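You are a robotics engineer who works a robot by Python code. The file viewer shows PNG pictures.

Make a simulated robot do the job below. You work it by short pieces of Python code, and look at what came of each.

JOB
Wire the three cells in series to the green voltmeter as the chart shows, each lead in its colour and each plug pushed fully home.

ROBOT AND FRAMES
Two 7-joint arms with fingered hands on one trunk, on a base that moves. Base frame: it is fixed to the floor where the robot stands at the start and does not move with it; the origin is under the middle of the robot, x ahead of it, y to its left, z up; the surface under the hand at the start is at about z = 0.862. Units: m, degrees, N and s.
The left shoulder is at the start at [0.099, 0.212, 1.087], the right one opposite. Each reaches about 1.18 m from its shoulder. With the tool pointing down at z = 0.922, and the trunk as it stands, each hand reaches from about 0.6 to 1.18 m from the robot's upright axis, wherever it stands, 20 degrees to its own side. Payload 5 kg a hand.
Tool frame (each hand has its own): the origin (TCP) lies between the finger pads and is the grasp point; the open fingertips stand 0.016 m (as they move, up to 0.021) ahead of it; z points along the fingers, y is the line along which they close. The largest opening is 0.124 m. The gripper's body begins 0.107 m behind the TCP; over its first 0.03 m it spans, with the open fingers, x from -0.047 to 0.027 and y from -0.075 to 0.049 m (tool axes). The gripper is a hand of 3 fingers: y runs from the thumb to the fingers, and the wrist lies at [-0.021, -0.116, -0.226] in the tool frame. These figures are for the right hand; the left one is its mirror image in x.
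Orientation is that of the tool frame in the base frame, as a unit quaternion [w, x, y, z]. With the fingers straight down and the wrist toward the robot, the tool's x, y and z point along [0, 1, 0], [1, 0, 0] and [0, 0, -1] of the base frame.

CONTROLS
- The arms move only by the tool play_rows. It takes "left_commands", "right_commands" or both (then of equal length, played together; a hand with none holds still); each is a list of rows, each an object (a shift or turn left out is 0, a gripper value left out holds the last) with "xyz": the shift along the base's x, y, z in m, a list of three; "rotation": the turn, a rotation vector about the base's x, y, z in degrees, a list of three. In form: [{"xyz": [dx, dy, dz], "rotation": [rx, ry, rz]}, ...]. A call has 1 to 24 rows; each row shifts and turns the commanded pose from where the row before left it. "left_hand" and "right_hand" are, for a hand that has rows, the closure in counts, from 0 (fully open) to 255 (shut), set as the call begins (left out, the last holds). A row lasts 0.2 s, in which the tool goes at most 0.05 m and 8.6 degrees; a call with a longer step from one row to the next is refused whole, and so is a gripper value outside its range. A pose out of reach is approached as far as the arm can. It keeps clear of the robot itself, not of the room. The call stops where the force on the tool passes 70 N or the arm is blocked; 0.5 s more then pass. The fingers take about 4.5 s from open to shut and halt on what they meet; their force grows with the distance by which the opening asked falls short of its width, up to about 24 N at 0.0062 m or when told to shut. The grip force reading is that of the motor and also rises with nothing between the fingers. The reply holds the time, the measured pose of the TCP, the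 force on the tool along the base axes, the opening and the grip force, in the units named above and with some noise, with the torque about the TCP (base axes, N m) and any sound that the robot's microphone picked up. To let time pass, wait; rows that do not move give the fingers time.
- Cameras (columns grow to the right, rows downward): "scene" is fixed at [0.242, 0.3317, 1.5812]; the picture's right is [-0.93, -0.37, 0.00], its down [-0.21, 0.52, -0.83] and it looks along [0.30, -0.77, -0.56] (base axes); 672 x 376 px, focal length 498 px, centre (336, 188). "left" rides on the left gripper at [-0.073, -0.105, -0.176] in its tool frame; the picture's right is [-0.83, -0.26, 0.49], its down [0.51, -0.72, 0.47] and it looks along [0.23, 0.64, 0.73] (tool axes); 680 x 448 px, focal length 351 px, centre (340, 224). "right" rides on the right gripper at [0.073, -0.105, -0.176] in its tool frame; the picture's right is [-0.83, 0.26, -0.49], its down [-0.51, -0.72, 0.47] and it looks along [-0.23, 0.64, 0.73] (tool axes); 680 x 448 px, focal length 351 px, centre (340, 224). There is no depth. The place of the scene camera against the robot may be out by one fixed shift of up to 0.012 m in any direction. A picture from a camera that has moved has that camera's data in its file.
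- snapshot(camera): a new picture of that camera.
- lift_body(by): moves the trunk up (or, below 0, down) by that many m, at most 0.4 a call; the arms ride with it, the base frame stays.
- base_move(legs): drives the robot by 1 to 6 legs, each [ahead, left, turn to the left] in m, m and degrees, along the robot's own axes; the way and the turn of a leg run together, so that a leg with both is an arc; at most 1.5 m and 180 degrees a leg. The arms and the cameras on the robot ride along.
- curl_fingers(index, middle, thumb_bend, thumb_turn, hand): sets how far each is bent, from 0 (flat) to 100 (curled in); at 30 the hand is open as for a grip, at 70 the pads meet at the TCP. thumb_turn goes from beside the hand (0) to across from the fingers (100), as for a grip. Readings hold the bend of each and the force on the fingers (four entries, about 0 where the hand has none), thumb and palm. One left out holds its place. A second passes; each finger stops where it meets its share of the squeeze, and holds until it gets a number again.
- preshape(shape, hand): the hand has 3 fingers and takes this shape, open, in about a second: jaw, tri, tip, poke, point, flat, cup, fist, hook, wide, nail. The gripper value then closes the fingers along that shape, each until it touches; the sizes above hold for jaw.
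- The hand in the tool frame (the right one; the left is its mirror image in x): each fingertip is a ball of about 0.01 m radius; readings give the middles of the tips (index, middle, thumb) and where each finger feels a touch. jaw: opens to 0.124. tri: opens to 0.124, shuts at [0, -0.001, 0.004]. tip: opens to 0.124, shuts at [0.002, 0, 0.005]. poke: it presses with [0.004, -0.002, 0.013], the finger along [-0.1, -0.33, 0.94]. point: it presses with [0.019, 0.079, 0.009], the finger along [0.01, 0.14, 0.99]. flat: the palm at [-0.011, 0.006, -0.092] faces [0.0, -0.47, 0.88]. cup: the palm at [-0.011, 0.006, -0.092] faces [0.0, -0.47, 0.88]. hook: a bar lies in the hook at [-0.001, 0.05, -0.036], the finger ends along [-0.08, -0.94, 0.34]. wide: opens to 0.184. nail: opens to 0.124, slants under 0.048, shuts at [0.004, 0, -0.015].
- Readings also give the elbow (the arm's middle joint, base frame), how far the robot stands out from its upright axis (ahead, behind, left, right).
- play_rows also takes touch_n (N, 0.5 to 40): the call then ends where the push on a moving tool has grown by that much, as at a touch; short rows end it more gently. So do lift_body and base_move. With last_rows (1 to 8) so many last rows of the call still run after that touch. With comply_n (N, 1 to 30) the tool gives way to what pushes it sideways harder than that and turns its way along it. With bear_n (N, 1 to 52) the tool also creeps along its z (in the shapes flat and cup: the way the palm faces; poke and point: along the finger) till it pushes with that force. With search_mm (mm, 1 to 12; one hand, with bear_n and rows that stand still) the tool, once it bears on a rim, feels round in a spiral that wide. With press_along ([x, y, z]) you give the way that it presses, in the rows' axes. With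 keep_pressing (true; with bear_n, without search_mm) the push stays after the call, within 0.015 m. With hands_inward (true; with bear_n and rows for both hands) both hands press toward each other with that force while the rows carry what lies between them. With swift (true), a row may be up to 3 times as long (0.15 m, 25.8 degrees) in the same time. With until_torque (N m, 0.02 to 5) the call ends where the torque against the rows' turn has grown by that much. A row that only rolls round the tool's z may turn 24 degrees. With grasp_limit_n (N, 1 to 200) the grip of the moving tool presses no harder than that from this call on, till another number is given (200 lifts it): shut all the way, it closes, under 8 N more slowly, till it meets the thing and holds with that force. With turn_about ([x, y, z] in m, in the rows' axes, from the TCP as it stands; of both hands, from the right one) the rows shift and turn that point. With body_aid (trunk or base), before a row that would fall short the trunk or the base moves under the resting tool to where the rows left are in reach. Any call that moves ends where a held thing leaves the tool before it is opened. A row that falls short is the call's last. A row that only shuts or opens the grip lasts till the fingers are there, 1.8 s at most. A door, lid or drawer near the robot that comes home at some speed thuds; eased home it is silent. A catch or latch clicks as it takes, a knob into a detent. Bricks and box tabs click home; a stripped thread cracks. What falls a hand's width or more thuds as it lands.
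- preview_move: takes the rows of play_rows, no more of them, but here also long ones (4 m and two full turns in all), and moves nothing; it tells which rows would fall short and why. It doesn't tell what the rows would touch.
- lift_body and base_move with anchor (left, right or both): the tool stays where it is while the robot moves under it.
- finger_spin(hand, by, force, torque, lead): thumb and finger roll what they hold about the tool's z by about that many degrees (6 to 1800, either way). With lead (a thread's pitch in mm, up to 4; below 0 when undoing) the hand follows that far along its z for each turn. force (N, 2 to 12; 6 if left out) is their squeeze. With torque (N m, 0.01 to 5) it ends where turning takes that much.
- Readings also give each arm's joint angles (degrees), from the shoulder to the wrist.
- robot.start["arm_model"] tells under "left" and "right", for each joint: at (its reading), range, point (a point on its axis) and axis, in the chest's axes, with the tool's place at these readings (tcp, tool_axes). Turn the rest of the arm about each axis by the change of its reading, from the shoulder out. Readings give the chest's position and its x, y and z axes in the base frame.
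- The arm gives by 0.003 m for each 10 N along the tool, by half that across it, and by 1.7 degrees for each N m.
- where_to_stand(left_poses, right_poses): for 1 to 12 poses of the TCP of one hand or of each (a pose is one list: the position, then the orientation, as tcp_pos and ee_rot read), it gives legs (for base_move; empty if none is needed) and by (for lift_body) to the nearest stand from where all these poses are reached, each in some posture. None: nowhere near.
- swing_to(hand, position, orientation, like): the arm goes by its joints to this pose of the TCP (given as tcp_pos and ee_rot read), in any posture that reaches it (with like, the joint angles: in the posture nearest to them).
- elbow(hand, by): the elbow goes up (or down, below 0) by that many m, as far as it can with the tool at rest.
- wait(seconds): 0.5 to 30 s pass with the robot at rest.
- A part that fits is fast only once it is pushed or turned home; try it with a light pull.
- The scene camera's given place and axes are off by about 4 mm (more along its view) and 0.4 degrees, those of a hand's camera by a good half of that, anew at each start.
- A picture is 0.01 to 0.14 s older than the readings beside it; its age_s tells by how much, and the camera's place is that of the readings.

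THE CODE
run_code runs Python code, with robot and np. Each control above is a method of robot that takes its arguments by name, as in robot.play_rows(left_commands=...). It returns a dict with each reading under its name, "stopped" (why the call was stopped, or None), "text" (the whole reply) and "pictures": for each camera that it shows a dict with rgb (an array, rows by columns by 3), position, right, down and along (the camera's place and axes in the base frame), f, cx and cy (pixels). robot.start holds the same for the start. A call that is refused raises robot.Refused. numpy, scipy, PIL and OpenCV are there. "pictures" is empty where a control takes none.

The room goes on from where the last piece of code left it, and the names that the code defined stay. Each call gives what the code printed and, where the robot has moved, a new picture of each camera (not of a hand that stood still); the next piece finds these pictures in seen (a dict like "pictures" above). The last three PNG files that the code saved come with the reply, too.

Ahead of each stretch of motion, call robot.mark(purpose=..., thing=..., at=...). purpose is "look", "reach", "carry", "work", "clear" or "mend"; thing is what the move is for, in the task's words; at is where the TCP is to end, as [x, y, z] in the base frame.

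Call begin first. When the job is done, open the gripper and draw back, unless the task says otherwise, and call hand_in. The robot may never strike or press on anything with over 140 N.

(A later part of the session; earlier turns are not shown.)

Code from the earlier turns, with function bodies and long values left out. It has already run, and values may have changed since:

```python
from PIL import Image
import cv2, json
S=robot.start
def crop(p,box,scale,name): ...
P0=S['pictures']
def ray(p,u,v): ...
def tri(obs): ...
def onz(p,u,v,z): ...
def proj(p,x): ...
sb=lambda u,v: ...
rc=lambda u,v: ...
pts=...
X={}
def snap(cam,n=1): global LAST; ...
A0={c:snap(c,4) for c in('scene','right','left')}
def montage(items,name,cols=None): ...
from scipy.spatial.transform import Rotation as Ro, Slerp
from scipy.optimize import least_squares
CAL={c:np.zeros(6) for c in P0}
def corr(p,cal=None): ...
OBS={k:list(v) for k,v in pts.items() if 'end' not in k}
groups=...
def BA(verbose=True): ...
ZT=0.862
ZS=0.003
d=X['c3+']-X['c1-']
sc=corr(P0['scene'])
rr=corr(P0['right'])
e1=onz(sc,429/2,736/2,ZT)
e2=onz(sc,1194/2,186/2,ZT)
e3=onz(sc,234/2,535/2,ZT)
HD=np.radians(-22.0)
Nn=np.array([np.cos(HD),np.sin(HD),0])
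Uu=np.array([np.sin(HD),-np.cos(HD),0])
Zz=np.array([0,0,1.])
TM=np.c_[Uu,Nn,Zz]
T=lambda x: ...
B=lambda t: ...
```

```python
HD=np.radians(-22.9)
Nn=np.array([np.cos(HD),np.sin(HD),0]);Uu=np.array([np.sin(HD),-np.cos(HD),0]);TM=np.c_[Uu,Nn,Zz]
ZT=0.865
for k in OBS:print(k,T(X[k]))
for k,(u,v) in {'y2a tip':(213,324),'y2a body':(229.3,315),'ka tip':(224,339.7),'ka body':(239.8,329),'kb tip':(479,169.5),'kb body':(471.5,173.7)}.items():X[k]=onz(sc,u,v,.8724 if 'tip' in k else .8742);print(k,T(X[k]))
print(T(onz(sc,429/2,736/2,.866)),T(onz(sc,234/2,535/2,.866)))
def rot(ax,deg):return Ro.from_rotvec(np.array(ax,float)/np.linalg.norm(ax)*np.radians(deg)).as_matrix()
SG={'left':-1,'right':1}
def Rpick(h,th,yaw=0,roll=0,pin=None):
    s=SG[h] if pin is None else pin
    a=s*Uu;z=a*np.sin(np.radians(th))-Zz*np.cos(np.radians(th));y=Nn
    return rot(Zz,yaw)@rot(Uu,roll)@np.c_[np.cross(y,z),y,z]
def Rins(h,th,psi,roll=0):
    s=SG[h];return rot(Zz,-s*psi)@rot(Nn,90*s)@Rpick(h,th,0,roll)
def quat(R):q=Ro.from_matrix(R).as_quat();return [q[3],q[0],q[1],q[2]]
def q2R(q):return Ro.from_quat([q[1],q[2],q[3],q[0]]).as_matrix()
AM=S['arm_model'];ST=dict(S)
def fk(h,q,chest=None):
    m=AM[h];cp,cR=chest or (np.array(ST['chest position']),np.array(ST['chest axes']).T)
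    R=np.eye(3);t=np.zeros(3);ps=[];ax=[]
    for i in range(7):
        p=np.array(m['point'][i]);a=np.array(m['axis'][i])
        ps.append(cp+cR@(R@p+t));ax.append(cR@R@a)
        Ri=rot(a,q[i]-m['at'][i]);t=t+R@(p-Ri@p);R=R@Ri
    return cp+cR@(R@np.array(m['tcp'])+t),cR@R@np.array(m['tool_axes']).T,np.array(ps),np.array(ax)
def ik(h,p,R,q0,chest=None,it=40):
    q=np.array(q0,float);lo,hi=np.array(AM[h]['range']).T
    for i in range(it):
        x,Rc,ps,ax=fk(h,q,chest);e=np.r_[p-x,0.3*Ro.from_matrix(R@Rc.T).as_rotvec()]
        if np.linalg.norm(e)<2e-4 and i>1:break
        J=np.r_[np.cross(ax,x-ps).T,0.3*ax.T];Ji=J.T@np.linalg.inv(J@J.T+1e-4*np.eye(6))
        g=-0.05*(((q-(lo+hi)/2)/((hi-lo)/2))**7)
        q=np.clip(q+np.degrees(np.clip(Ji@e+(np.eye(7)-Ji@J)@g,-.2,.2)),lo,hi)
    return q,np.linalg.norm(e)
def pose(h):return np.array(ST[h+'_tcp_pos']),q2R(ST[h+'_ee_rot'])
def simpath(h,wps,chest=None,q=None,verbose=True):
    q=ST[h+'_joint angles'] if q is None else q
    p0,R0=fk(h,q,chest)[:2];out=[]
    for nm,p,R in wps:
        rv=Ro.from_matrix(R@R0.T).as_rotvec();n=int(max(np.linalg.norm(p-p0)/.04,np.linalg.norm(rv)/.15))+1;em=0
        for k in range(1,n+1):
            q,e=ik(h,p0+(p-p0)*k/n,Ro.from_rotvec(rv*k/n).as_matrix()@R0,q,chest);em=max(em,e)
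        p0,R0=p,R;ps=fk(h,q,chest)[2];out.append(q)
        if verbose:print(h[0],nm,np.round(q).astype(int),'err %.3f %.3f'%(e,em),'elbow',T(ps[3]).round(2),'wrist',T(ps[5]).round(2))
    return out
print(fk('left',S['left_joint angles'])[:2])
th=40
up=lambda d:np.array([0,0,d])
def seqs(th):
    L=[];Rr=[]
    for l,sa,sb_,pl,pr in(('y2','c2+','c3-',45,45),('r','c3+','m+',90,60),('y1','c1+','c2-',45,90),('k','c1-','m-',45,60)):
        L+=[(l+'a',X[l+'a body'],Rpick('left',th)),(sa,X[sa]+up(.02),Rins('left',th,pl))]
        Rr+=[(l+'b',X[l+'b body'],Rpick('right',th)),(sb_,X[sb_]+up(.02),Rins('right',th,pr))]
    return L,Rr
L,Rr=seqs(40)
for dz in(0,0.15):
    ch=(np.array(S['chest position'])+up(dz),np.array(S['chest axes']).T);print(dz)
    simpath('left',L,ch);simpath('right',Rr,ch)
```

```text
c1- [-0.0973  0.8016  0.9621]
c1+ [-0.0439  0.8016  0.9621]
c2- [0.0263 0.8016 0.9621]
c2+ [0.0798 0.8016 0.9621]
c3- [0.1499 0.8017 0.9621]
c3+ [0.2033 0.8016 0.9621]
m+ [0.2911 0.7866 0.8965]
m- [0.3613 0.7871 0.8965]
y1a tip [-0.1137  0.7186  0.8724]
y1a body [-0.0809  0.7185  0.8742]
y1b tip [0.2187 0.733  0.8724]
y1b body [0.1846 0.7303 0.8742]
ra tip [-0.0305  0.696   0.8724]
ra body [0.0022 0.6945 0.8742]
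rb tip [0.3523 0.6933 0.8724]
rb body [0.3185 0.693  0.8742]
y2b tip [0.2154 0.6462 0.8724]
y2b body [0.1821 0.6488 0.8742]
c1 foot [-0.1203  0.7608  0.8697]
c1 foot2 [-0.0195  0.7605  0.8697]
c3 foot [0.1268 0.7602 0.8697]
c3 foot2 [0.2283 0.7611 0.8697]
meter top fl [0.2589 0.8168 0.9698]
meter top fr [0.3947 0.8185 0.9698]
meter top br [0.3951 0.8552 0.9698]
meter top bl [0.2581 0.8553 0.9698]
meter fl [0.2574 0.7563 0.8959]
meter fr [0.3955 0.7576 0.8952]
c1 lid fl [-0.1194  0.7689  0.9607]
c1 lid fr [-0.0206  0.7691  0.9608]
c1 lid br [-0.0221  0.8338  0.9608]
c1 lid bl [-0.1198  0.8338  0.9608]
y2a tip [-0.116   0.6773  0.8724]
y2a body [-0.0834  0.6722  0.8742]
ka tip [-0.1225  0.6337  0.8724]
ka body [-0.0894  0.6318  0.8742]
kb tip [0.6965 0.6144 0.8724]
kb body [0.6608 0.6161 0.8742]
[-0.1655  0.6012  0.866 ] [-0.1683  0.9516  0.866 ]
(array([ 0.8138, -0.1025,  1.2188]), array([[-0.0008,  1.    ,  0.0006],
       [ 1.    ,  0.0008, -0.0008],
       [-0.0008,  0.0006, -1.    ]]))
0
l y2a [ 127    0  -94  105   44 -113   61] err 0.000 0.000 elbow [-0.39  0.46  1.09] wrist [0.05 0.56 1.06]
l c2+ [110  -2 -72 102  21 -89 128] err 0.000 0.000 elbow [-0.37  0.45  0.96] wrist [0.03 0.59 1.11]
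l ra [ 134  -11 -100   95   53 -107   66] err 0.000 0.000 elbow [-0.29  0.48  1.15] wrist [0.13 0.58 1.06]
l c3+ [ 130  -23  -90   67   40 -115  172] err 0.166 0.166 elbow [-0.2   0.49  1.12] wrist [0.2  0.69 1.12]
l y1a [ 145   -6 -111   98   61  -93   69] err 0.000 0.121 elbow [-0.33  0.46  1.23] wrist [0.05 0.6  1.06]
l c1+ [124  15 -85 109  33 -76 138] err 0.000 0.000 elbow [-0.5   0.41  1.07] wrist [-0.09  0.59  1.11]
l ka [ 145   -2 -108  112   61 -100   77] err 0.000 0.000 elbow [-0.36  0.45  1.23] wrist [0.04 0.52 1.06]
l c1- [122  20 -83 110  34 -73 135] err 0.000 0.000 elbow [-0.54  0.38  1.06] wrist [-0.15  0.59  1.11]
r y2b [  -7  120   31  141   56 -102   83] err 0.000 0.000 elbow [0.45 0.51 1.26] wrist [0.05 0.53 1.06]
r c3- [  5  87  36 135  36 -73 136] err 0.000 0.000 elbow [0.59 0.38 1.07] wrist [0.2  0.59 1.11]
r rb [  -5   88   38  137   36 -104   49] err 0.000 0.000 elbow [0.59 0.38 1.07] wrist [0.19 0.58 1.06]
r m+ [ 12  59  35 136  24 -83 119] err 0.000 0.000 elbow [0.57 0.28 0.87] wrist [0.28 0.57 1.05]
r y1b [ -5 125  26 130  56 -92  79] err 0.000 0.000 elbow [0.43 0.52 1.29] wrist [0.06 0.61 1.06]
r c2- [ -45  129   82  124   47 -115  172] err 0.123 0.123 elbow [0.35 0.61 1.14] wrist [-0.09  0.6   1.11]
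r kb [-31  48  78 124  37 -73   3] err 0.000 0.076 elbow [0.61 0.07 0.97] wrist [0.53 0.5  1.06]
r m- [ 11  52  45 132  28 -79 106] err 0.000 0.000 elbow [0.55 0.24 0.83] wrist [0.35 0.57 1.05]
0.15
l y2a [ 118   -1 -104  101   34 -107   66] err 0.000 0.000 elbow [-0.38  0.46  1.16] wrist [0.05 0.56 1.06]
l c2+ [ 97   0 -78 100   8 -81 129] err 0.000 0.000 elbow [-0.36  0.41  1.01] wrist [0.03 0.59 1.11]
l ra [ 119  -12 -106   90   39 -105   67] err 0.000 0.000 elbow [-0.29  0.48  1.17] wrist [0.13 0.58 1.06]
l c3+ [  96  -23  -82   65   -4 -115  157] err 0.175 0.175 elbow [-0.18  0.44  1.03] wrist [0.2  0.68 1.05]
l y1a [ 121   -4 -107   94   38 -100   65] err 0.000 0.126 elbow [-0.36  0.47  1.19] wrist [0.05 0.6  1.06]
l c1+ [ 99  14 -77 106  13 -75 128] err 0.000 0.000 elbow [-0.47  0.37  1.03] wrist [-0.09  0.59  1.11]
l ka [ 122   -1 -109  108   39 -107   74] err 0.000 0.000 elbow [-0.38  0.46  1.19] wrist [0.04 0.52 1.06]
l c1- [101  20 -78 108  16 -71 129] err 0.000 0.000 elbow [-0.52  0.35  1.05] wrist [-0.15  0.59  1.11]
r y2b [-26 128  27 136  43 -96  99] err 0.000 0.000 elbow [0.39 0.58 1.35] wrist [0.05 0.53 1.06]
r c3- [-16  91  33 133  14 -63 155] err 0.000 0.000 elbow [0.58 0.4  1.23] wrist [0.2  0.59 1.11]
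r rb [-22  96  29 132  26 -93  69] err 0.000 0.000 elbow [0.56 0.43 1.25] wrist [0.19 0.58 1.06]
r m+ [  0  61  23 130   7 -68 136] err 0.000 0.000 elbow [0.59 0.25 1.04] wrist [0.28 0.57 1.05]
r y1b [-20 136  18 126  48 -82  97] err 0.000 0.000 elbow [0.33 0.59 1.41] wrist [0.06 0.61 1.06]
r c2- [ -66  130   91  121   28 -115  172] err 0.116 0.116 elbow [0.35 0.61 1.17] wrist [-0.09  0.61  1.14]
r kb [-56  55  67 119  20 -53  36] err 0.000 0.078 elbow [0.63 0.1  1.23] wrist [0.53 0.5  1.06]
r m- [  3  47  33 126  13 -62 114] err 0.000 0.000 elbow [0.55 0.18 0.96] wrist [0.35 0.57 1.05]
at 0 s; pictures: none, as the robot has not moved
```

```python
def chest_at(u,n,hd,dz=0):
    R=rot(Zz,np.degrees(HD)+hd)
    return B([u,n,0])+R@np.array(S['chest position'])+up(dz),R@np.array(S['chest axes']).T
L,Rr=seqs(40)
for b in((0.15,0,0),(0.15,-0.1,0),(0.2,-0.15,0)):
    print(b);ch=chest_at(*b)
    simpath('left',L,ch);simpath('right',Rr,ch)
# open-finger joints from the scene picture (plane of the index finger)
p,R=pose('right')
for nm,(u,v),xx in(('mcp',(290,265),.022),('pip',(160,420),.026),('dip',(143,545),.022),('tip',(150,640),.01),('th base',(600,220),.0),('th mcp',(650,465),.0),('th ip',(685,625),.011),('th tip',(712,705),0)):
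    o,d=ray(sc,345+u/8,v/8);o=R.T@(o-p);d=R.T@d;print(nm,o+d*(xx-o[0])/d[0])
```

```text
(0.15, 0, 0)
l y2a [ 126   47  -94  128   41 -113   59] err 0.000 0.000 elbow [-0.39  0.45  1.08] wrist [0.05 0.56 1.06]
l c2+ [111  45 -69 124  30 -85 134] err 0.000 0.000 elbow [-0.38  0.45  1.01] wrist [0.03 0.59 1.11]
l ra [ 133   34 -101  121   48 -112   67] err 0.000 0.000 elbow [-0.3   0.51  1.13] wrist [0.13 0.58 1.06]
l c3+ [ 130   11  -91  102   43 -115  172] err 0.091 0.091 elbow [-0.12  0.57  1.12] wrist [0.32 0.61 1.11]
l y1a [ 153   37 -125  121   54  -92   71] err 0.000 0.047 elbow [-0.33  0.46  1.25] wrist [0.05 0.6  1.06]
l c1+ [133  62 -95 125  37 -66 139] err 0.000 0.000 elbow [-0.47  0.35  1.11] wrist [-0.09  0.59  1.11]
l ka [ 143   46 -113  134   50 -106   71] err 0.000 0.000 elbow [-0.38  0.44  1.18] wrist [0.04 0.52 1.06]
l c1- [127  68 -88 124  39 -62 132] err 0.000 0.000 elbow [-0.49  0.31  1.09] wrist [-0.15  0.59  1.11]
r y2b [ -43  147   76  121   59 -115   82] err 0.143 0.143 elbow [0.59 0.51 1.16] wrist [0.16 0.58 1.07]
r c3- [-47 141  86 121  35 -81 151] err 0.000 0.123 elbow [0.63 0.49 1.13] wrist [0.2  0.59 1.11]
r rb [ -33  147   63  122   56 -101   74] err 0.001 0.001 elbow [0.6  0.5  1.22] wrist [0.19 0.58 1.06]
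r m+ [-49 131  79 127  29 -87 161] err 0.000 0.000 elbow [0.7  0.44 1.11] wrist [0.28 0.57 1.05]
r y1b [ -47  147   79  110   52 -113   71] err 0.154 0.154 elbow [0.59 0.52 1.13] wrist [0.18 0.65 1.07]
r c2- [ -50  147   89  104   46 -115  172] err 0.290 0.290 elbow [0.59 0.52 1.11] wrist [0.19 0.7  1.12]
r kb [ -8  98  37 133  37 -83  42] err 0.000 0.247 elbow [0.83 0.18 1.13] wrist [0.53 0.5  1.06]
r m- [-35 124  62 128  30 -77 164] err 0.000 0.000 elbow [0.74 0.38 1.17] wrist [0.35 0.57 1.05]
(0.15, -0.1, 0)
l y2a [ 122   43  -89  113   37 -106   49] err 0.000 0.000 elbow [-0.36  0.37  1.06] wrist [0.05 0.56 1.06]
l c2+ [106  38 -61 109  28 -80 123] err 0.000 0.000 elbow [-0.33  0.38  0.97] wrist [0.03 0.59 1.11]
l ra [ 128   32  -95  106   41 -106   55] err 0.000 0.000 elbow [-0.28  0.42  1.1 ] wrist [0.13 0.58 1.06]
l c3+ [ 128    9  -90   86   37 -115  170] err 0.010 0.010 elbow [-0.1   0.48  1.11] wrist [0.32 0.62 1.11]
l y1a [ 144   36 -116  106   50  -90   59] err 0.000 0.002 elbow [-0.32  0.39  1.2 ] wrist [0.05 0.6  1.06]
l c1+ [125  55 -86 110  38 -62 130] err 0.000 0.000 elbow [-0.43  0.3   1.09] wrist [-0.09  0.59  1.11]
l ka [ 139   43 -109  119   47 -100   62] err 0.000 0.000 elbow [-0.36  0.36  1.16] wrist [0.04 0.52 1.06]
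l c1- [122  59 -82 109  41 -59 124] err 0.000 0.000 elbow [-0.46  0.27  1.07] wrist [-0.15  0.59  1.11]
r y2b [ -47  147   79  108   51 -112   69] err 0.163 0.163 elbow [0.59 0.42 1.13] wrist [0.18 0.57 1.07]
r c3- [-47 145  85 106  36 -72 146] err 0.000 0.145 elbow [0.61 0.41 1.13] wrist [0.2  0.59 1.11]
r rb [-40 147  70 107  50 -98  62] err 0.014 0.014 elbow [0.59 0.41 1.17] wrist [0.2  0.58 1.06]
r m+ [-55 135  85 112  28 -80 153] err 0.000 0.000 elbow [0.68 0.36 1.08] wrist [0.28 0.57 1.05]
r y1b [ -50  147   81   97   46 -107   60] err 0.198 0.198 elbow [0.59 0.42 1.11] wrist [0.22 0.65 1.06]
r c2- [ -51  147   89   93   42 -115  172] err 0.370 0.370 elbow [0.59 0.42 1.11] wrist [0.23 0.67 1.11]
r kb [-21 109  48 119  40 -77  44] err 0.000 0.328 elbow [0.8  0.17 1.17] wrist [0.53 0.5  1.06]
r m- [-44 129  72 113  31 -71 156] err 0.000 0.000 elbow [0.71 0.32 1.13] wrist [0.35 0.57 1.05]
(0.2, -0.15, 0)
l y2a [ 120   45  -86  106   34 -100   42] err 0.000 0.000 elbow [-0.32  0.31  1.05] wrist [0.05 0.56 1.06]
l c2+ [104  39 -57 101  30 -73 115] err 0.000 0.000 elbow [-0.29  0.32  0.96] wrist [0.03 0.59 1.11]
l ra [ 124   35  -91  100   37 -101   47] err 0.000 0.000 elbow [-0.26  0.36  1.07] wrist [0.13 0.58 1.06]
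l c3+ [ 113   10  -69   82   11 -115  149] err 0.011 0.011 elbow [-0.06  0.42  1.  ] wrist [0.32 0.62 1.11]
l y1a [129  41 -97  98  39 -93  44] err 0.000 0.006 elbow [-0.3   0.33  1.1 ] wrist [0.05 0.6  1.06]
l c1+ [111  53 -67 100  40 -61 115] err 0.000 0.000 elbow [-0.37  0.26  1.02] wrist [-0.09  0.59  1.11]
l ka [128  48 -95 113  39 -99  48] err 0.000 0.000 elbow [-0.34  0.3   1.09] wrist [0.04 0.52 1.06]
l c1- [112  57 -67  99  43 -56 111] err 0.000 0.000 elbow [-0.4   0.23  1.03] wrist [-0.15  0.59  1.11]
r y2b [ -50  147   82   99   49 -112   65] err 0.251 0.251 elbow [0.64 0.37 1.11] wrist [0.26 0.58 1.06]
r c3- [-49 147  86  96  36 -70 143] err 0.093 0.235 elbow [0.64 0.37 1.12] wrist [0.27 0.6  1.11]
r rb [ -48  147   79   97   46 -100   56] err 0.096 0.096 elbow [0.64 0.37 1.13] wrist [0.27 0.59 1.06]
r m+ [-54 143  84 102  30 -79 153] err 0.000 0.082 elbow [0.67 0.35 1.09] wrist [0.28 0.57 1.05]
r y1b [ -51  147   83   88   45 -107   57] err 0.297 0.297 elbow [0.64 0.37 1.1 ] wrist [0.3  0.65 1.06]
r c2- [ -51  147   89   86   41 -115  172] err 0.472 0.472 elbow [0.64 0.37 1.11] wrist [0.31 0.66 1.11]
r kb [-27 119  53 114  43 -78  48] err 0.000 0.431 elbow [0.82 0.19 1.18] wrist [0.53 0.5  1.06]
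r m- [-48 137  78 104  31 -72 154] err 0.000 0.000 elbow [0.71 0.32 1.12] wrist [0.35 0.57 1.05]
mcp [ 0.022   0.0334 -0.1026]
pip [ 0.026   0.0634 -0.0621]
dip [ 0.022  0.068 -0.028]
tip [0.01   0.0691 0.0019]
th base [ 0.     -0.0359 -0.115 ]
th mcp [ 0.     -0.0541 -0.0578]
th ip [ 0.011 -0.069 -0.023]
th tip [ 0.     -0.0761  0.001 ]
at 0 s; pictures: none, as the robot has not moved
```

```python
import time
def rotf(a,deg):
    t=np.radians(deg);K=np.array([[0,-a[2],a[1]],[a[2],0,-a[0]],[-a[1],a[0],0]])/np.linalg.norm(a)
    return np.eye(3)+np.sin(t)*K+(1-np.cos(t))*K@K
rot=rotf
def ikm(h,p,R,chest=None,q0=None):
    lo,hi=np.array(AM[h]['range']).T
    q0=np.array(q0 if q0 is not None else ([100,20,-60,100,20,-90,90] if h=='left' else [30,50,10,110,10,-80,90]),float)
    def f(q):
        x,Rc,ps,ax=fk(h,q,chest);m=np.minimum(q-lo,hi-q)
        return np.r_[(x-p)*1000,Ro.from_matrix(R@Rc.T).as_rotvec()*300,np.maximum(0,35-m)*0.03,(q-q0)*0.001]
    s=least_squares(f,q0,max_nfev=150);q=s.x
    return q,np.min(np.minimum(q-lo,hi-q)),np.linalg.norm(s.fun[:6])
t=time.time()
tests=lambda th:[('left','y2a',X['y2a body'],Rpick('left',th)),('left','ra',X['ra body'],Rpick('left',th)),('left','c2+75',X['c2+']+up(.02),Rins('left',th,75)),('left','c3+75',X['c3+']+up(.02),Rins('left',th,75)),('left','c3+45',X['c3+']+up(.02),Rins('left',th,45)),
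('right','y2b',X['y2b body'],Rpick('right',th)),('right','kb',X['kb body'],Rpick('right',th)),('right','c3-75',X['c3-']+up(.02),Rins('right',th,75)),('right','c2-75',X['c2-']+up(.02),Rins('right',th,75)),('right','m+60',X['m+']+up(.02),Rins('right',th,60))]
for b in((0,0,22.9,0),(0,-0.1,22.9,0.1),(0.15,-0.1,0,0.1)):
    ch=chest_at(*b);print(b)
    for h,nm,p,R in tests(40):
        q,m,e=ikm(h,p,R,ch);print(' ',nm,np.round(q).astype(int),round(m),round(e,1),T(fk(h,q,ch)[2][3]).round(2))
print(time.time()-t)
```

```text
(0, 0, 22.9, 0)
  y2a [ 146   -4 -110  105   61  -96   73] 19 0.0 [-0.35  0.45  1.23]
  ra [ 144  -14 -108   95   63  -98   72] 9 0.0 [-0.27  0.47  1.22]
  c2+75 [ 116  -13  -79   91   19 -113  152] 2 0.0 [-0.28  0.48  1.02]
  c3+75 [ 116  -28  -80   76   17 -112  152] -5 0.0 [-0.15  0.48  1.03]
  c3+45 [122 -14 -84  91  28 -86 143] 9 0.0 [-0.28  0.49  1.06]
  y2b [ 143   71 -113  141   48 -116   72] -1 0.0 [0.49 0.52 1.13]
  kb [-15  45  74 124  34 -80  -7] 20 0.0 [0.58 0.1  0.88]
  c3-75 [  94   72  -51  134   28 -114  153] 1 0.0 [0.51 0.49 1.02]
  c2-75 [  69   -8    2  129  -52 -104   74] 11 0.0 [-0.01  0.41  0.71]
  m+60 [  5  64  39 136  25 -80 125] 8 0.0 [0.59 0.28 0.91]
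(0, -0.1, 22.9, 0.1)
  y2a [ 133   -8 -113   87   50  -90   66] 15 0.0 [-0.32  0.38  1.23]
  ra [ 129  -18 -110   75   50  -92   62] 5 0.0 [-0.24  0.39  1.2 ]
  c2+75 [105 -18 -77  73   5 -98 145] 5 0.0 [-0.23  0.36  1.04]
  c3+75 [106 -33 -78  55   3 -95 146] -10 0.0 [-0.1   0.35  1.06]
  c3+45 [114 -18 -87  72  21 -71 138] 5 0.0 [-0.24  0.38  1.1 ]
  y2b [ 133   67 -116  125   38 -103   70] 12 0.0 [0.46 0.44 1.2 ]
  kb [-12  54  56 111  26 -69   4] 33 0.0 [0.6  0.07 1.  ]
  c3-75 [ 61   6  14 119 -32 -91  83] 24 0.0 [0.12 0.31 0.77]
  c2-75 [ 64   2   2 115 -41 -95  92] 20 0.0 [0.07 0.32 0.78]
  m+60 [ 33  42  20 119  10 -75 101] 25 0.0 [0.45 0.21 0.84]
(0.15, -0.1, 0, 0.1)
  y2a [ 135   38 -118  111   42  -92   67] 23 0.0 [-0.33  0.39  1.23]
  ra [ 136   26 -119  104   48  -92   71] 23 0.0 [-0.25  0.44  1.25]
  c2+75 [ 74   2 -27 103 -29 -98 106] 17 0.0 [-0.06  0.32  0.83]
  c3+75 [  80   -3  -39   94  -29 -102  117] 13 0.0 [-0.01  0.35  0.87]
  c3+45 [103  26 -70 103  16 -80 131] 35 0.0 [-0.24  0.41  1.02]
  y2b [  64  -11  -30  103  -46 -106   -6] 9 0.0 [0.25 0.25 0.79]
  kb [ 81  70 -53 117  22 -84  31] 27 0.0 [0.8  0.15 1.07]
  c3-75 [  77   -1  -34   98  -30 -100  111] 15 0.0 [0.33 0.33 0.85]
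  c2-75 [  87   -5  -48   87  -24 -106  126] 9 0.0 [0.29 0.38 0.9 ]
  m+60 [ 64  12 -19 109 -12 -82  96] 33 0.0 [0.45 0.25 0.79]
2.068344831466675
at 0 s; pictures: none, as the robot has not moved
```

```python
def ikm(h,p,R,chest=None,q0=None):
    lo,hi=np.array(AM[h]['range']).T;hi=hi.copy();hi[1]=95
    q0=np.array(q0 if q0 is not None else [110,30,-70,100,25,-90,90],float)
    def f(q):
        x,Rc,ps,ax=fk(h,q,chest);m=np.minimum(q-lo,hi-q)
        return np.r_[(x-p)*1000,Ro.from_matrix(R@Rc.T).as_rotvec()*300,np.maximum(0,35-m)*0.03,(q-q0)*0.002]
    s=least_squares(f,q0,max_nfev=80);q=s.x
    return q,np.min(np.minimum(q-lo,hi-q)),np.linalg.norm(s.fun[:6])
def tests(th,ps=60):
    o=[]
    for l,sa,sb_ in(('y2','c2+','c3-'),('r','c3+','m+'),('y1','c1+','c2-'),('k','c1-','m-')):
        o+=[('left',l+'a',X[l+'a body'],Rpick('left',th)),('left',sa,X[sa]+up(.02),Rins('left',th,ps)),('right',l+'b',X[l+'b body'],Rpick('right',th)),('right',sb_,X[sb_]+up(.02),Rins('right',th,ps))]
    return o
t=time.time()
for b in [(u,n,hd,dz) for u in(0.08,0.15) for n in(-0.1,-0.2) for hd in(0,8) for dz in (0,0.12)]:
    ch=chest_at(*b);ms=[round(ikm(h,p,R,ch)[1]) for h,nm,p,R in tests(45)]
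    print(b,min(ms),ms)
print([t[1] for t in tests(45)])
```

```text
(0.08, -0.1, 0, 0) 14 [16, 22, 15, 25, 17, 18, 19, 33, 19, 28, 19, 19, 14, 32, 17, 33]
(0.08, -0.1, 0, 0.12) 16 [19, 22, 17, 25, 20, 17, 21, 35, 22, 29, 22, 19, 16, 33, 20, 36]
(0.08, -0.1, 8, 0) 4 [19, 24, 11, 23, 19, 21, 15, 28, 22, 30, 16, 17, 17, 33, 4, 29]
(0.08, -0.1, 8, 0.12) 14 [22, 24, 14, 24, 21, 21, 19, 31, 24, 31, 19, 17, 19, 34, 29, 32]
(0.08, -0.2, 0, 0) 20 [23, 31, 20, 34, 23, 29, 26, 35, 26, 34, 26, 30, 20, 35, 27, 40]
(0.08, -0.2, 0, 0.12) 23 [25, 33, 23, 34, 25, 30, 29, 43, 29, 35, 28, 31, 23, 37, 34, 48]
(0.08, -0.2, 8, 0) 15 [26, 34, 17, 32, 25, 20, 23, 35, 29, 35, 23, 27, 23, 35, 15, 38]
(0.08, -0.2, 8, 0.12) 18 [28, 33, 20, 34, 25, 20, 27, 42, 31, 37, 26, 28, 25, 39, 18, 39]
(0.15, -0.1, 0, 0) 14 [17, 25, 15, 22, 17, 19, 17, 28, 20, 33, 19, 18, 14, 34, 22, 33]
(0.15, -0.1, 0, 0.12) 17 [20, 25, 17, 22, 20, 19, 20, 31, 23, 34, 21, 17, 17, 35, 25, 35]
(0.15, -0.1, 8, 0) 10 [20, 27, 12, 20, 21, 22, 14, 27, 23, 34, 16, 15, 18, 35, 10, 28]
(0.15, -0.1, 8, 0.12) 13 [23, 28, 15, 19, 23, 23, 17, 30, 26, 34, 19, 14, 20, 35, 13, 31]
(0.15, -0.2, 0, 0) 20 [24, 34, 20, 31, 24, 30, 24, 35, 28, 35, 25, 29, 21, 35, 32, 35]
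(0.15, -0.2, 0, 0.12) 22 [27, 34, 22, 33, 27, 31, 27, 38, 31, 38, 27, 30, 24, 42, 34, 43]
(0.15, -0.2, 8, 0) 17 [27, 34, 17, 29, 27, 28, 21, 34, 31, 35, 22, 26, 25, 36, 20, 35]
(0.15, -0.2, 8, 0.12) 20 [29, 35, 20, 30, 29, 28, 25, 37, 33, 40, 25, 26, 27, 43, 23, 42]
['y2a', 'c2+', 'y2b', 'c3-', 'ra', 'c3+', 'rb', 'm+', 'y1a', 'c1+', 'y1b', 'c2-', 'ka', 'c1-', 'kb', 'm-']
at 0 s; pictures: none, as the robot has not moved
```

```python
def upd(r):
    ST.update({k:v for k,v in r.items() if k!='pictures'})
    for c,p in r['pictures'].items():p['cam']=c
    return r
def snap(cam,n=3):
    ps=[robot.snapshot(camera=cam)['pictures'][cam] for i in range(n)]
    p=dict(ps[0]);p['cam']=cam
    p['rgb']=np.clip(np.mean([q['rgb'].astype(float) for q in ps],0)+.5,0,255).astype(np.uint8)
    for k in('position','right','down','along'):p[k]=np.mean([q[k] for q in ps],0)
    p['st']=dict(ST);return p
dB=B([0.12,-0.22,0]);turn=-22.8
robot.mark(purpose='reach',thing='yellow lead',at=[float(v) for v in X['y2a body']])
upd(robot.preshape(shape='tip',hand='left'));r=upd(robot.preshape(shape='tip',hand='right'));print(r['text'])
s1=snap('scene');crop(s1,(345,0,485,105),8,'b.png')
leg=rot(Zz,-turn/2)@dB/np.sinc(turn/360)
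r=upd(robot.base_move(legs=[[float(leg[0]),float(leg[1]),turn]]));print(dB,r['text'])
V1={c:snap(c) for c in('scene','left','right')}
```

```text
time: 1.8
left_tcp_pos: [0.8138, -0.103, 1.2179]
left_ee_rot: [0.0, 0.707, 0.707, 0.001]
left_contact_force: [-0.4, 0.5, 0.1]
left_moment: [0.0, -0.02, 0.0]
left_grip_width: 0.1189
left_finger_force: 0.2
left_shape: tip
left_bend: [32.0, 93.0, 30.0, 97.0]
left_finger forces: [0.0, 0.1, 0.0, 0.0, 0.1, 0.1]
left_fingertips: [[-0.0012, 0.0673, 0.004], [0.013, -0.0052, -0.056], [-0.0001, -0.072, 0.0016]]
left_joint angles: [132.7, 6.6, -51.9, 79.0, 50.6, -112.4, 53.8]
left_elbow: [0.5722, 0.2369, 1.1636]
right_tcp_pos: [0.4742, -0.6136, 1.196]
right_ee_rot: [-0.001, 0.707, 0.707, 0.0]
right_contact_force: [-0.2, 0.5, 0.1]
right_moment: [0.05, -0.04, 0.05]
right_grip_width: 0.1187
right_finger_force: 0.0
right_shape: tip
right_bend: [32.0, 90.0, 30.0, 97.0]
right_finger forces: [0.0, 0.0, 0.0, 0.1, 0.1, 0.1]
right_fingertips: [[0.0018, 0.0663, 0.0038], [-0.0127, -0.0039, -0.0514], [0.0, -0.0723, 0.0023]]
right_joint angles: [35.2, 82.4, 57.0, 108.1, 90.0, -109.7, 12.4]
right_elbow: [0.1182, -0.6898, 1.052]
trunk travel left (down, up): [-0.276, 0.287]
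robot x, y, heading: [-0.0001, -0.0, -0.2]
stands out: [0.893, 0.297, 0.329, 0.765]
chest position: [0.0829, -0.0, 1.0995]
chest axes: [[0.8079, 0.0, -0.5893], [0.0, 1.0, 0.0], [0.5893, 0.0, 0.8079]]
[-0.2494 -0.0249  0.    ] time: 8.3
left_tcp_pos: [0.5527, -0.3696, 1.2178]
left_ee_rot: [0.0, 0.806, 0.591, 0.0]
left_contact_force: [-0.4, 0.2, 0.4]
left_moment: [-0.03, -0.01, 0.0]
left_grip_width: 0.1188
left_finger_force: 0.1
left_shape: tip
left_bend: [32.0, 93.0, 30.0, 97.0]
left_finger forces: [0.0, 0.0, 0.0, 0.1, 0.0, 0.1]
left_fingertips: [[-0.0012, 0.0673, 0.004], [0.0128, -0.0054, -0.0567], [-0.0001, -0.072, 0.0016]]
left_joint angles: [132.7, 6.6, -51.9, 79.0, 50.6, -112.4, 53.8]
left_elbow: [0.4241, 0.0286, 1.1656]
right_tcp_pos: [0.0755, -0.7567, 1.1959]
right_ee_rot: [0.0, 0.806, 0.591, -0.001]
right_contact_force: [0.2, 0.6, -0.3]
right_moment: [0.02, 0.0, 0.0]
right_grip_width: 0.1187
right_finger_force: 0.1
right_shape: tip
right_bend: [32.0, 93.0, 30.0, 97.0]
right_finger forces: [0.1, 0.0, 0.0, 0.0, 0.1, 0.1]
right_fingertips: [[0.0009, 0.0674, 0.0049], [-0.0121, -0.0049, -0.0558], [0.0, -0.0723, 0.0023]]
right_joint angles: [35.2, 82.4, 57.0, 108.1, 90.1, -109.7, 12.4]
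right_elbow: [-0.2867, -0.7219, 1.0545]
trunk travel left (down, up): [-0.276, 0.287]
robot x, y, heading: [-0.1919, -0.0267, -17.4]
stands out: [0.893, 0.297, 0.329, 0.765]
chest position: [-0.1129, -0.0538, 1.099]
chest axes: [[0.7707, -0.2424, -0.5893], [0.3001, 0.9539, 0.0], [0.5621, -0.1768, 0.8079]]
stops so far: 1
stopped in leg 1: the robot was blocked (the scanner: something stands in the base's way); the commanded pose is now the measured one
at 8 s; pictures: scene, right, left, b.png
```

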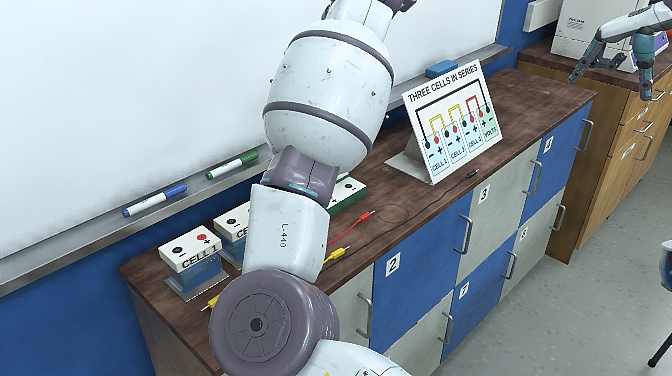

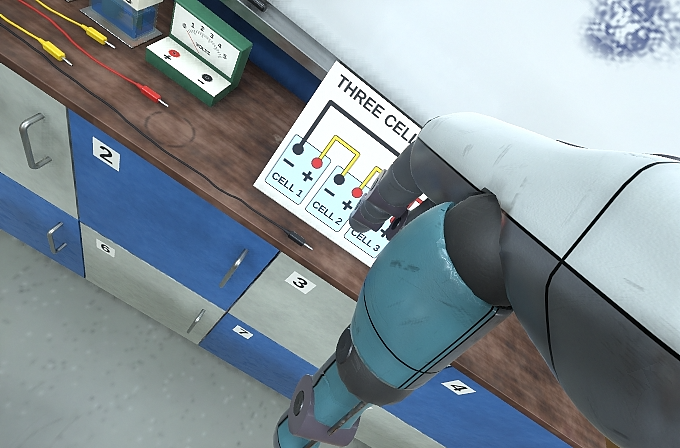

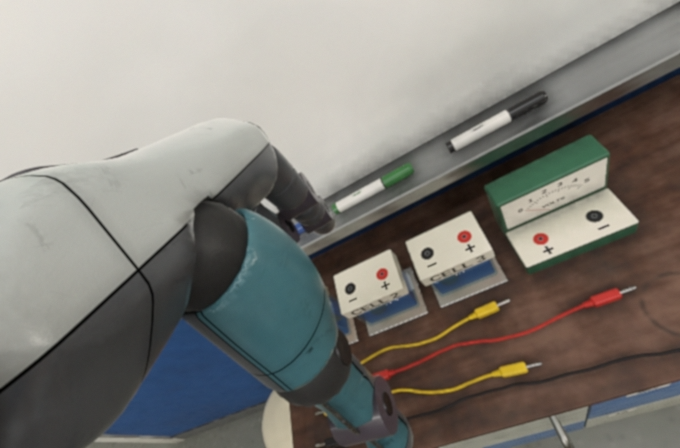

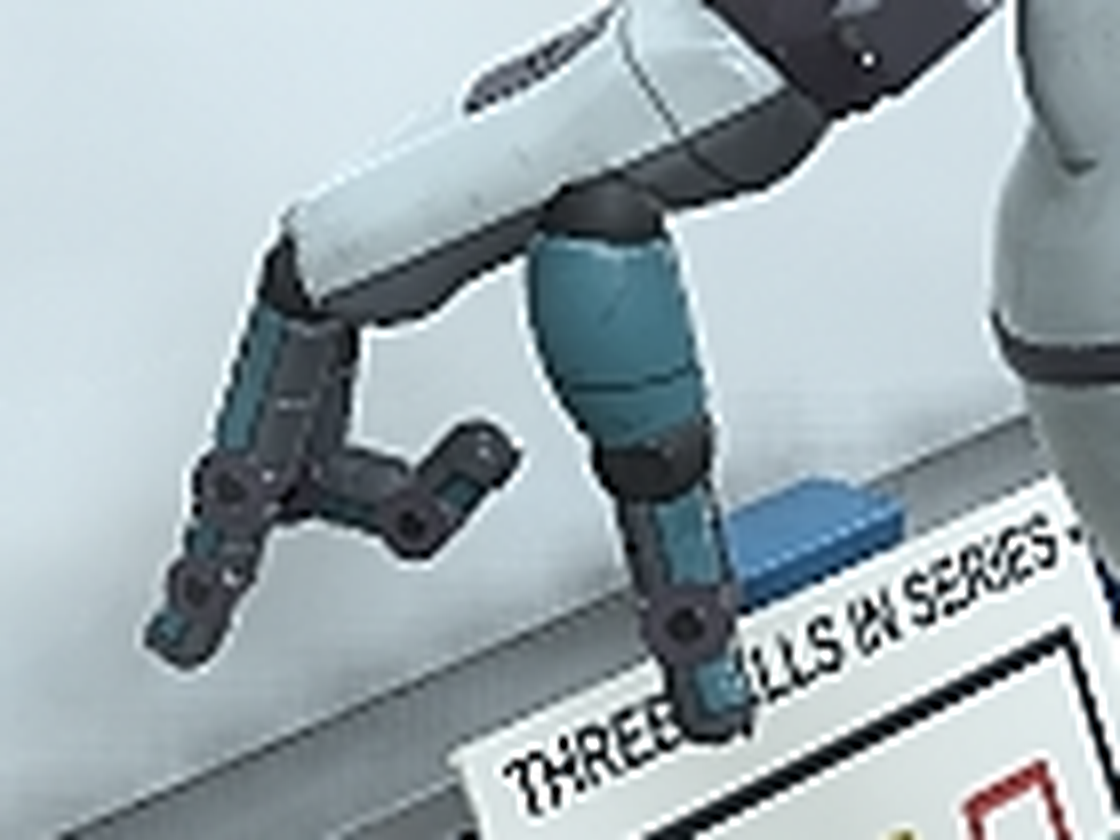

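```python
from scipy import ndimage as ndi
def blob(p,k,rad=0.0095):
    q=corr(p);c=proj(q,X[k]);im=p['rgb'].astype(float)
    for it in range(4):
        sh=c-proj(q,X[k]);ang=np.linspace(0,2*np.pi,40)
        def mask(r):
            poly=np.array([proj(q,X[k]+r*np.array([np.cos(a),np.sin(a),0]))+sh for a in ang])-0.5
            m=np.zeros(im.shape[:2],np.uint8);cv2.fillPoly(m,[np.round(poly*16).astype(np.int32)],1,shift=4);return m>0
        m=mask(rad*1.3);g=im[...,1];w=np.percentile(g[mask(rad*1.7)],85);dk=np.percentile(g[m],30)
        wt=np.clip(((w-g)/(w-dk)-.2)/.6,0,1)*m
        c=np.array(ndi.center_of_mass(wt))[::-1]+0.5
    return c
for k in groups['sock']+groups['ms']:
    new=[]
    for p,u,v in OBS[k]:
        c=blob(p,k);new.append((p,*c));print(k,p['cam'],c-[u,v],end=' | ')
    OBS[k]=new;print()
for c,ks in(('left',['c2-','c2+','c3-','c3+','m+','m-']),('right',['m+','m-'])):
    for k in ks:
        b=blob(V1[c],k);print(c,k,b,b-proj(corr(V1[c]),X[k]));OBS[k].append((V1[c],*b))
ZS=0.01;BA()
for k in OBS:print(k,T(X[k]))
def rect(p,z,u0=-0.16,u1=0.44,n0=0.58,n1=0.80,s=2500,grid=True):
    q=corr(p);uu,nn=np.meshgrid(u0+(np.arange(int((u1-u0)*s))+.5)/s,n1-(np.arange(int((n1-n0)*s))+.5)/s)
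    W=uu[...,None]*Uu+nn[...,None]*Nn+z*Zz-q['position'];d=W@q['along']
    im=cv2.remap(p['rgb'],(q['cx']+q['f']*(W@q['right'])/d-.5).astype('f4'),(q['cy']+q['f']*(W@q['down'])/d-.5).astype('f4'),cv2.INTER_CUBIC)
    if grid:
        g=0.02 if s<5000 else 0.01
        for a in np.arange(np.ceil(u0/g),u1/g):
            for b in np.arange(np.ceil(n0/g),n1/g):cv2.circle(im,(int((a*g-u0)*s),int((n1-b*g)*s)),1,(0,255,255),-1)
            if a%2==0:cv2.putText(im,'%d'%round(a*g*1000),(int((a*g-u0)*s)-12,10),0,.4,(0,255,255))
        for b in np.arange(np.ceil(n0/g),n1/g):cv2.putText(im,'%d'%round(b*g*1000),(0,int((n1-b*g)*s)+4),0,.4,(0,255,255))
    return im
Image.fromarray(np.vstack([rect(P0['scene'],.87),rect(P0['right'],.87),rect(V1['left'],.87)])).save('a.png')
print(T(onz(corr(V1['scene']),655,365,0)),T(ST['right_elbow']))
```

```text
c1- scene [0.2215 0.122 ] | c1- right [-0.0485  0.4484] | c1- left [-0.2764  0.0986] | 
c1+ scene [0.224  0.0186] | c1+ right [-0.0572  0.1478] | c1+ left [-0.0308 -0.0394] | 
c2- scene [0.0095 0.1175] | c2- right [-0.031   0.3606] | 
c2+ scene [0.1048 0.1547] | c2+ right [-0.0708  0.241 ] | 
c3- scene [0.3791 0.2198] | c3- right [0.1927 0.1964] | 
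c3+ scene [0.3494 0.0792] | c3+ right [0.3887 0.3179] | 
m+ scene [0.1775 0.2064] | m+ right [0.3272 0.2219] | 
m- scene [0.0656 0.0742] | m- right [0.0806 0.1798] | 
left c2- [350.288  288.7217] [0.6079 0.8845]
left c2+ [382.2121 274.2129] [0.5746 0.6671]
left c3- [427.3792 253.6213] [0.7939 0.2858]
left c3+ [464.4423 236.8046] [ 0.8908 -0.07  ]
left m+ [540.797  238.9017] [ 0.4304 -0.535 ]
left m- [594.479  216.1454] [-0.1356 -0.3064]
right m+ [174.1151  53.6804] [1.9597 2.6173]
right m- [207.2286  77.8683] [1.646  2.1023]
cost 11.452619227342204 197
scene [ 0.0055 -0.0066 -0.0088] [ 0.0213 -0.1115 -0.4321]
right [0.0014 0.0023 0.001 ] [ 0.0241  0.1079 -0.1709]
left [-0.0034  0.0016 -0.    ] [ 0.1419 -0.0046  0.2146]
c1- [-0.0993  0.801   0.9613]
c1+ [-0.0455  0.8011  0.9613]
c2- [0.0247 0.8015 0.9613]
c2+ [0.0784 0.8017 0.9613]
c3- [0.1492 0.8022 0.9613]
c3+ [0.203  0.8024 0.9613]
m+ [0.2915 0.7891 0.893 ]
m- [0.3618 0.7896 0.893 ]
y1a tip [-0.1156  0.7176  0.8717]
y1a body [-0.0828  0.7177  0.8732]
y1b tip [0.2182 0.7335 0.8717]
y1b body [0.1839 0.7307 0.8732]
ra tip [-0.0319  0.6952  0.8717]
ra body [0.0009 0.694  0.8732]
rb tip [0.3526 0.6941 0.8717]
rb body [0.3186 0.6938 0.8732]
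y2b tip [0.2153 0.6463 0.8717]
y2b body [0.1819 0.6488 0.8732]
c1 foot [-0.1225  0.7601  0.8688]
c1 foot2 [-0.0212  0.7601  0.8688]
c3 foot [0.1257 0.7605 0.8688]
c3 foot2 [0.2276 0.7618 0.8688]
meter top fl [0.2582 0.8183 0.9684]
meter top fr [0.3947 0.8206 0.9684]
meter top br [0.395  0.8575 0.9684]
meter top bl [0.2572 0.8571 0.9684]
meter fl [0.257  0.7573 0.8945]
meter fr [0.3958 0.7593 0.8935]
c1 lid fl [-0.1215  0.7681  0.9604]
c1 lid fr [-0.0223  0.7687  0.9604]
c1 lid br [-0.0241  0.8337  0.9604]
c1 lid bl [-0.1223  0.8333  0.9604]
[ 1.2793  0.0533 -0.    ] [0.7766 0.0168 1.0545]
at 8 s; pictures: a.png
```

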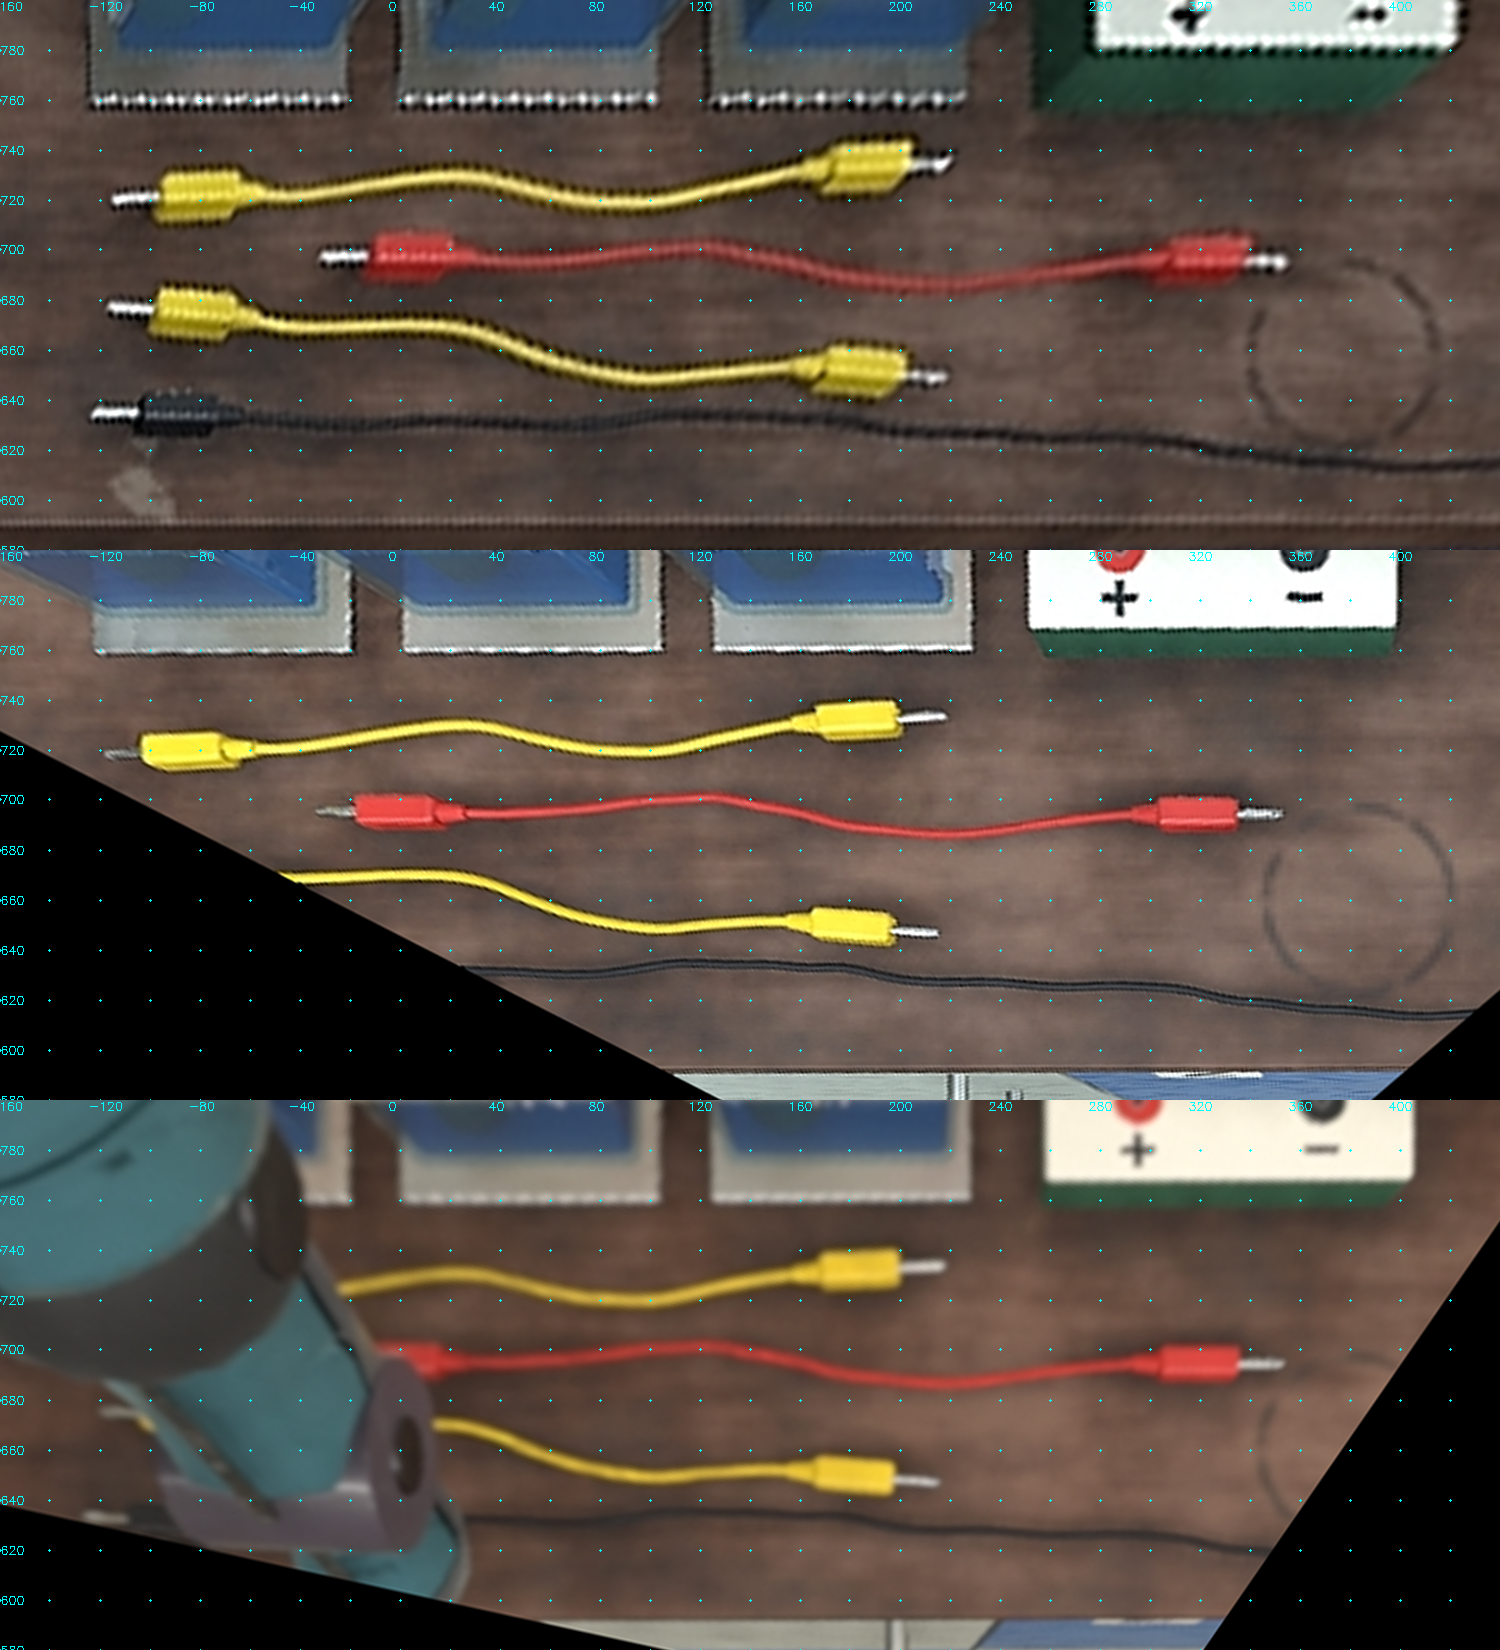

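```python
from scipy.interpolate import PchipInterpolator
def dense(p0,R0,wps,N=400):
    ps=np.array([p0]+[w[0] for w in wps]);Rs=Ro.from_matrix([R0]+[w[1] for w in wps])
    c=[max(np.linalg.norm(ps[i+1]-ps[i])/.045,np.degrees((Rs[i+1]*Rs[i].inv()).magnitude())/8,1e-3) for i in range(len(wps))]
    t=np.r_[0,np.cumsum(c)];t/=t[-1]
    return PchipInterpolator(t,ps),Slerp(t,Rs),sum(c)
def mkrows(plan,step=.045,ang=8.,n=None):
    D={h:dense(*pose(h),w) for h,w in plan.items()}
    n=n or 1
    while True:
        s=np.linspace(0,1,n+1);s=np.clip(s-0.35*np.sin(2*np.pi*s)/(2*np.pi),0,1);out={};ok=True
        for h,(fp,fr,c) in D.items():
            dp=np.diff(fp(s),axis=0);Rs=fr(s);dr=np.degrees((Rs[1:]*Rs[:-1].inv()).as_rotvec())
            ok&=np.linalg.norm(dp,axis=1).max()<=step and np.linalg.norm(dr,axis=1).max()<=ang
            out[h+'_commands']=[{'xyz':[float(v) for v in a],'rotation':[float(v) for v in b]} for a,b in zip(dp,dr)]
        if ok:return out
        n+=1
def show(hs=('left','right')):
    print('t',ST['time'],'stopped:',ST['stopped'])
    for h in hs:
        print(h,'tcp',T(ST[h+'_tcp_pos']),'F',T(ST[h+'_contact_force']).round(1),'w',ST[h+'_grip_width'],'gf',ST[h+'_finger_force'],ST[h+'_finger forces'],'\n  tips',ST[h+'_fingertips'],'q',ST[h+'_joint angles'],'elbow',T(ST[h+'_elbow']).round(2))
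    ex=[l for l in ST['text'].split('\n') if not l.startswith(('left_tcp','right_tcp','left_ee','right_ee','left_contact','right_contact','left_moment','right_moment','left_grip_w','right_grip_w','left_finger','right_finger','left_shape','right_shape','left_bend','right_bend','left_joint','right_joint','left_elbow','right_elbow','time','trunk','robot x','stands','chest','stops so'))]
    if ex:print(ex)
def go(plan,step=.045,ang=8.,n=None,**kw):
    rows=mkrows(plan,step,ang,n);N=len(next(iter(rows.values())));k=-(-N//24);m=-(-N//k)
    for i in range(0,N,m):
        r=upd(robot.play_rows(**{a:b[i:i+m] for a,b in rows.items()},**kw))
        if r['stopped']:break
    show(tuple(plan))
    for h,w in plan.items():
        p,R=pose(h);print(h,N,'rows; off',T(p-w[-1][0]),np.degrees(T(Ro.from_matrix(R@w[-1][1].T).as_rotvec())).round(1))
    return r
def prev(plan):
    r=robot.preview_move(**mkrows(plan,.08,14));print(r['text'])
def mark(purpose,thing,at):robot.mark(purpose=purpose,thing=thing,at=[float(v) for v in at])
TH=40
plan={'left':[(B([-0.075,0.672,0.925]),Rpick('left',TH,-3))],'right':[(B([0.36,0.60,1.05]),Rpick('right',12))]}
prev(plan)
for h in plan:simpath(h,[('w',)+w for w in plan[h]])
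```

```text
every row is in reach
left fingertips at the last pose, as now bent (base frame): [[0.71, -0.221, 0.921], [0.632, -0.215, 0.977], [0.584, -0.161, 0.924]]
right fingertips at the last pose, as now bent (base frame): [[0.475, -0.591, 1.046], [0.408, -0.564, 1.108], [0.347, -0.537, 1.049]]
l w [ 124   26  -85   98   37 -104   40] err 0.000 0.000 elbow [-0.34  0.34  1.08] wrist [0.05 0.55 1.11]
r w [  3 127  42 114  81 -68  57] err 0.000 0.000 elbow [0.65 0.18 1.33] wrist [0.33 0.48 1.27]
at 8 s; pictures: scene
```

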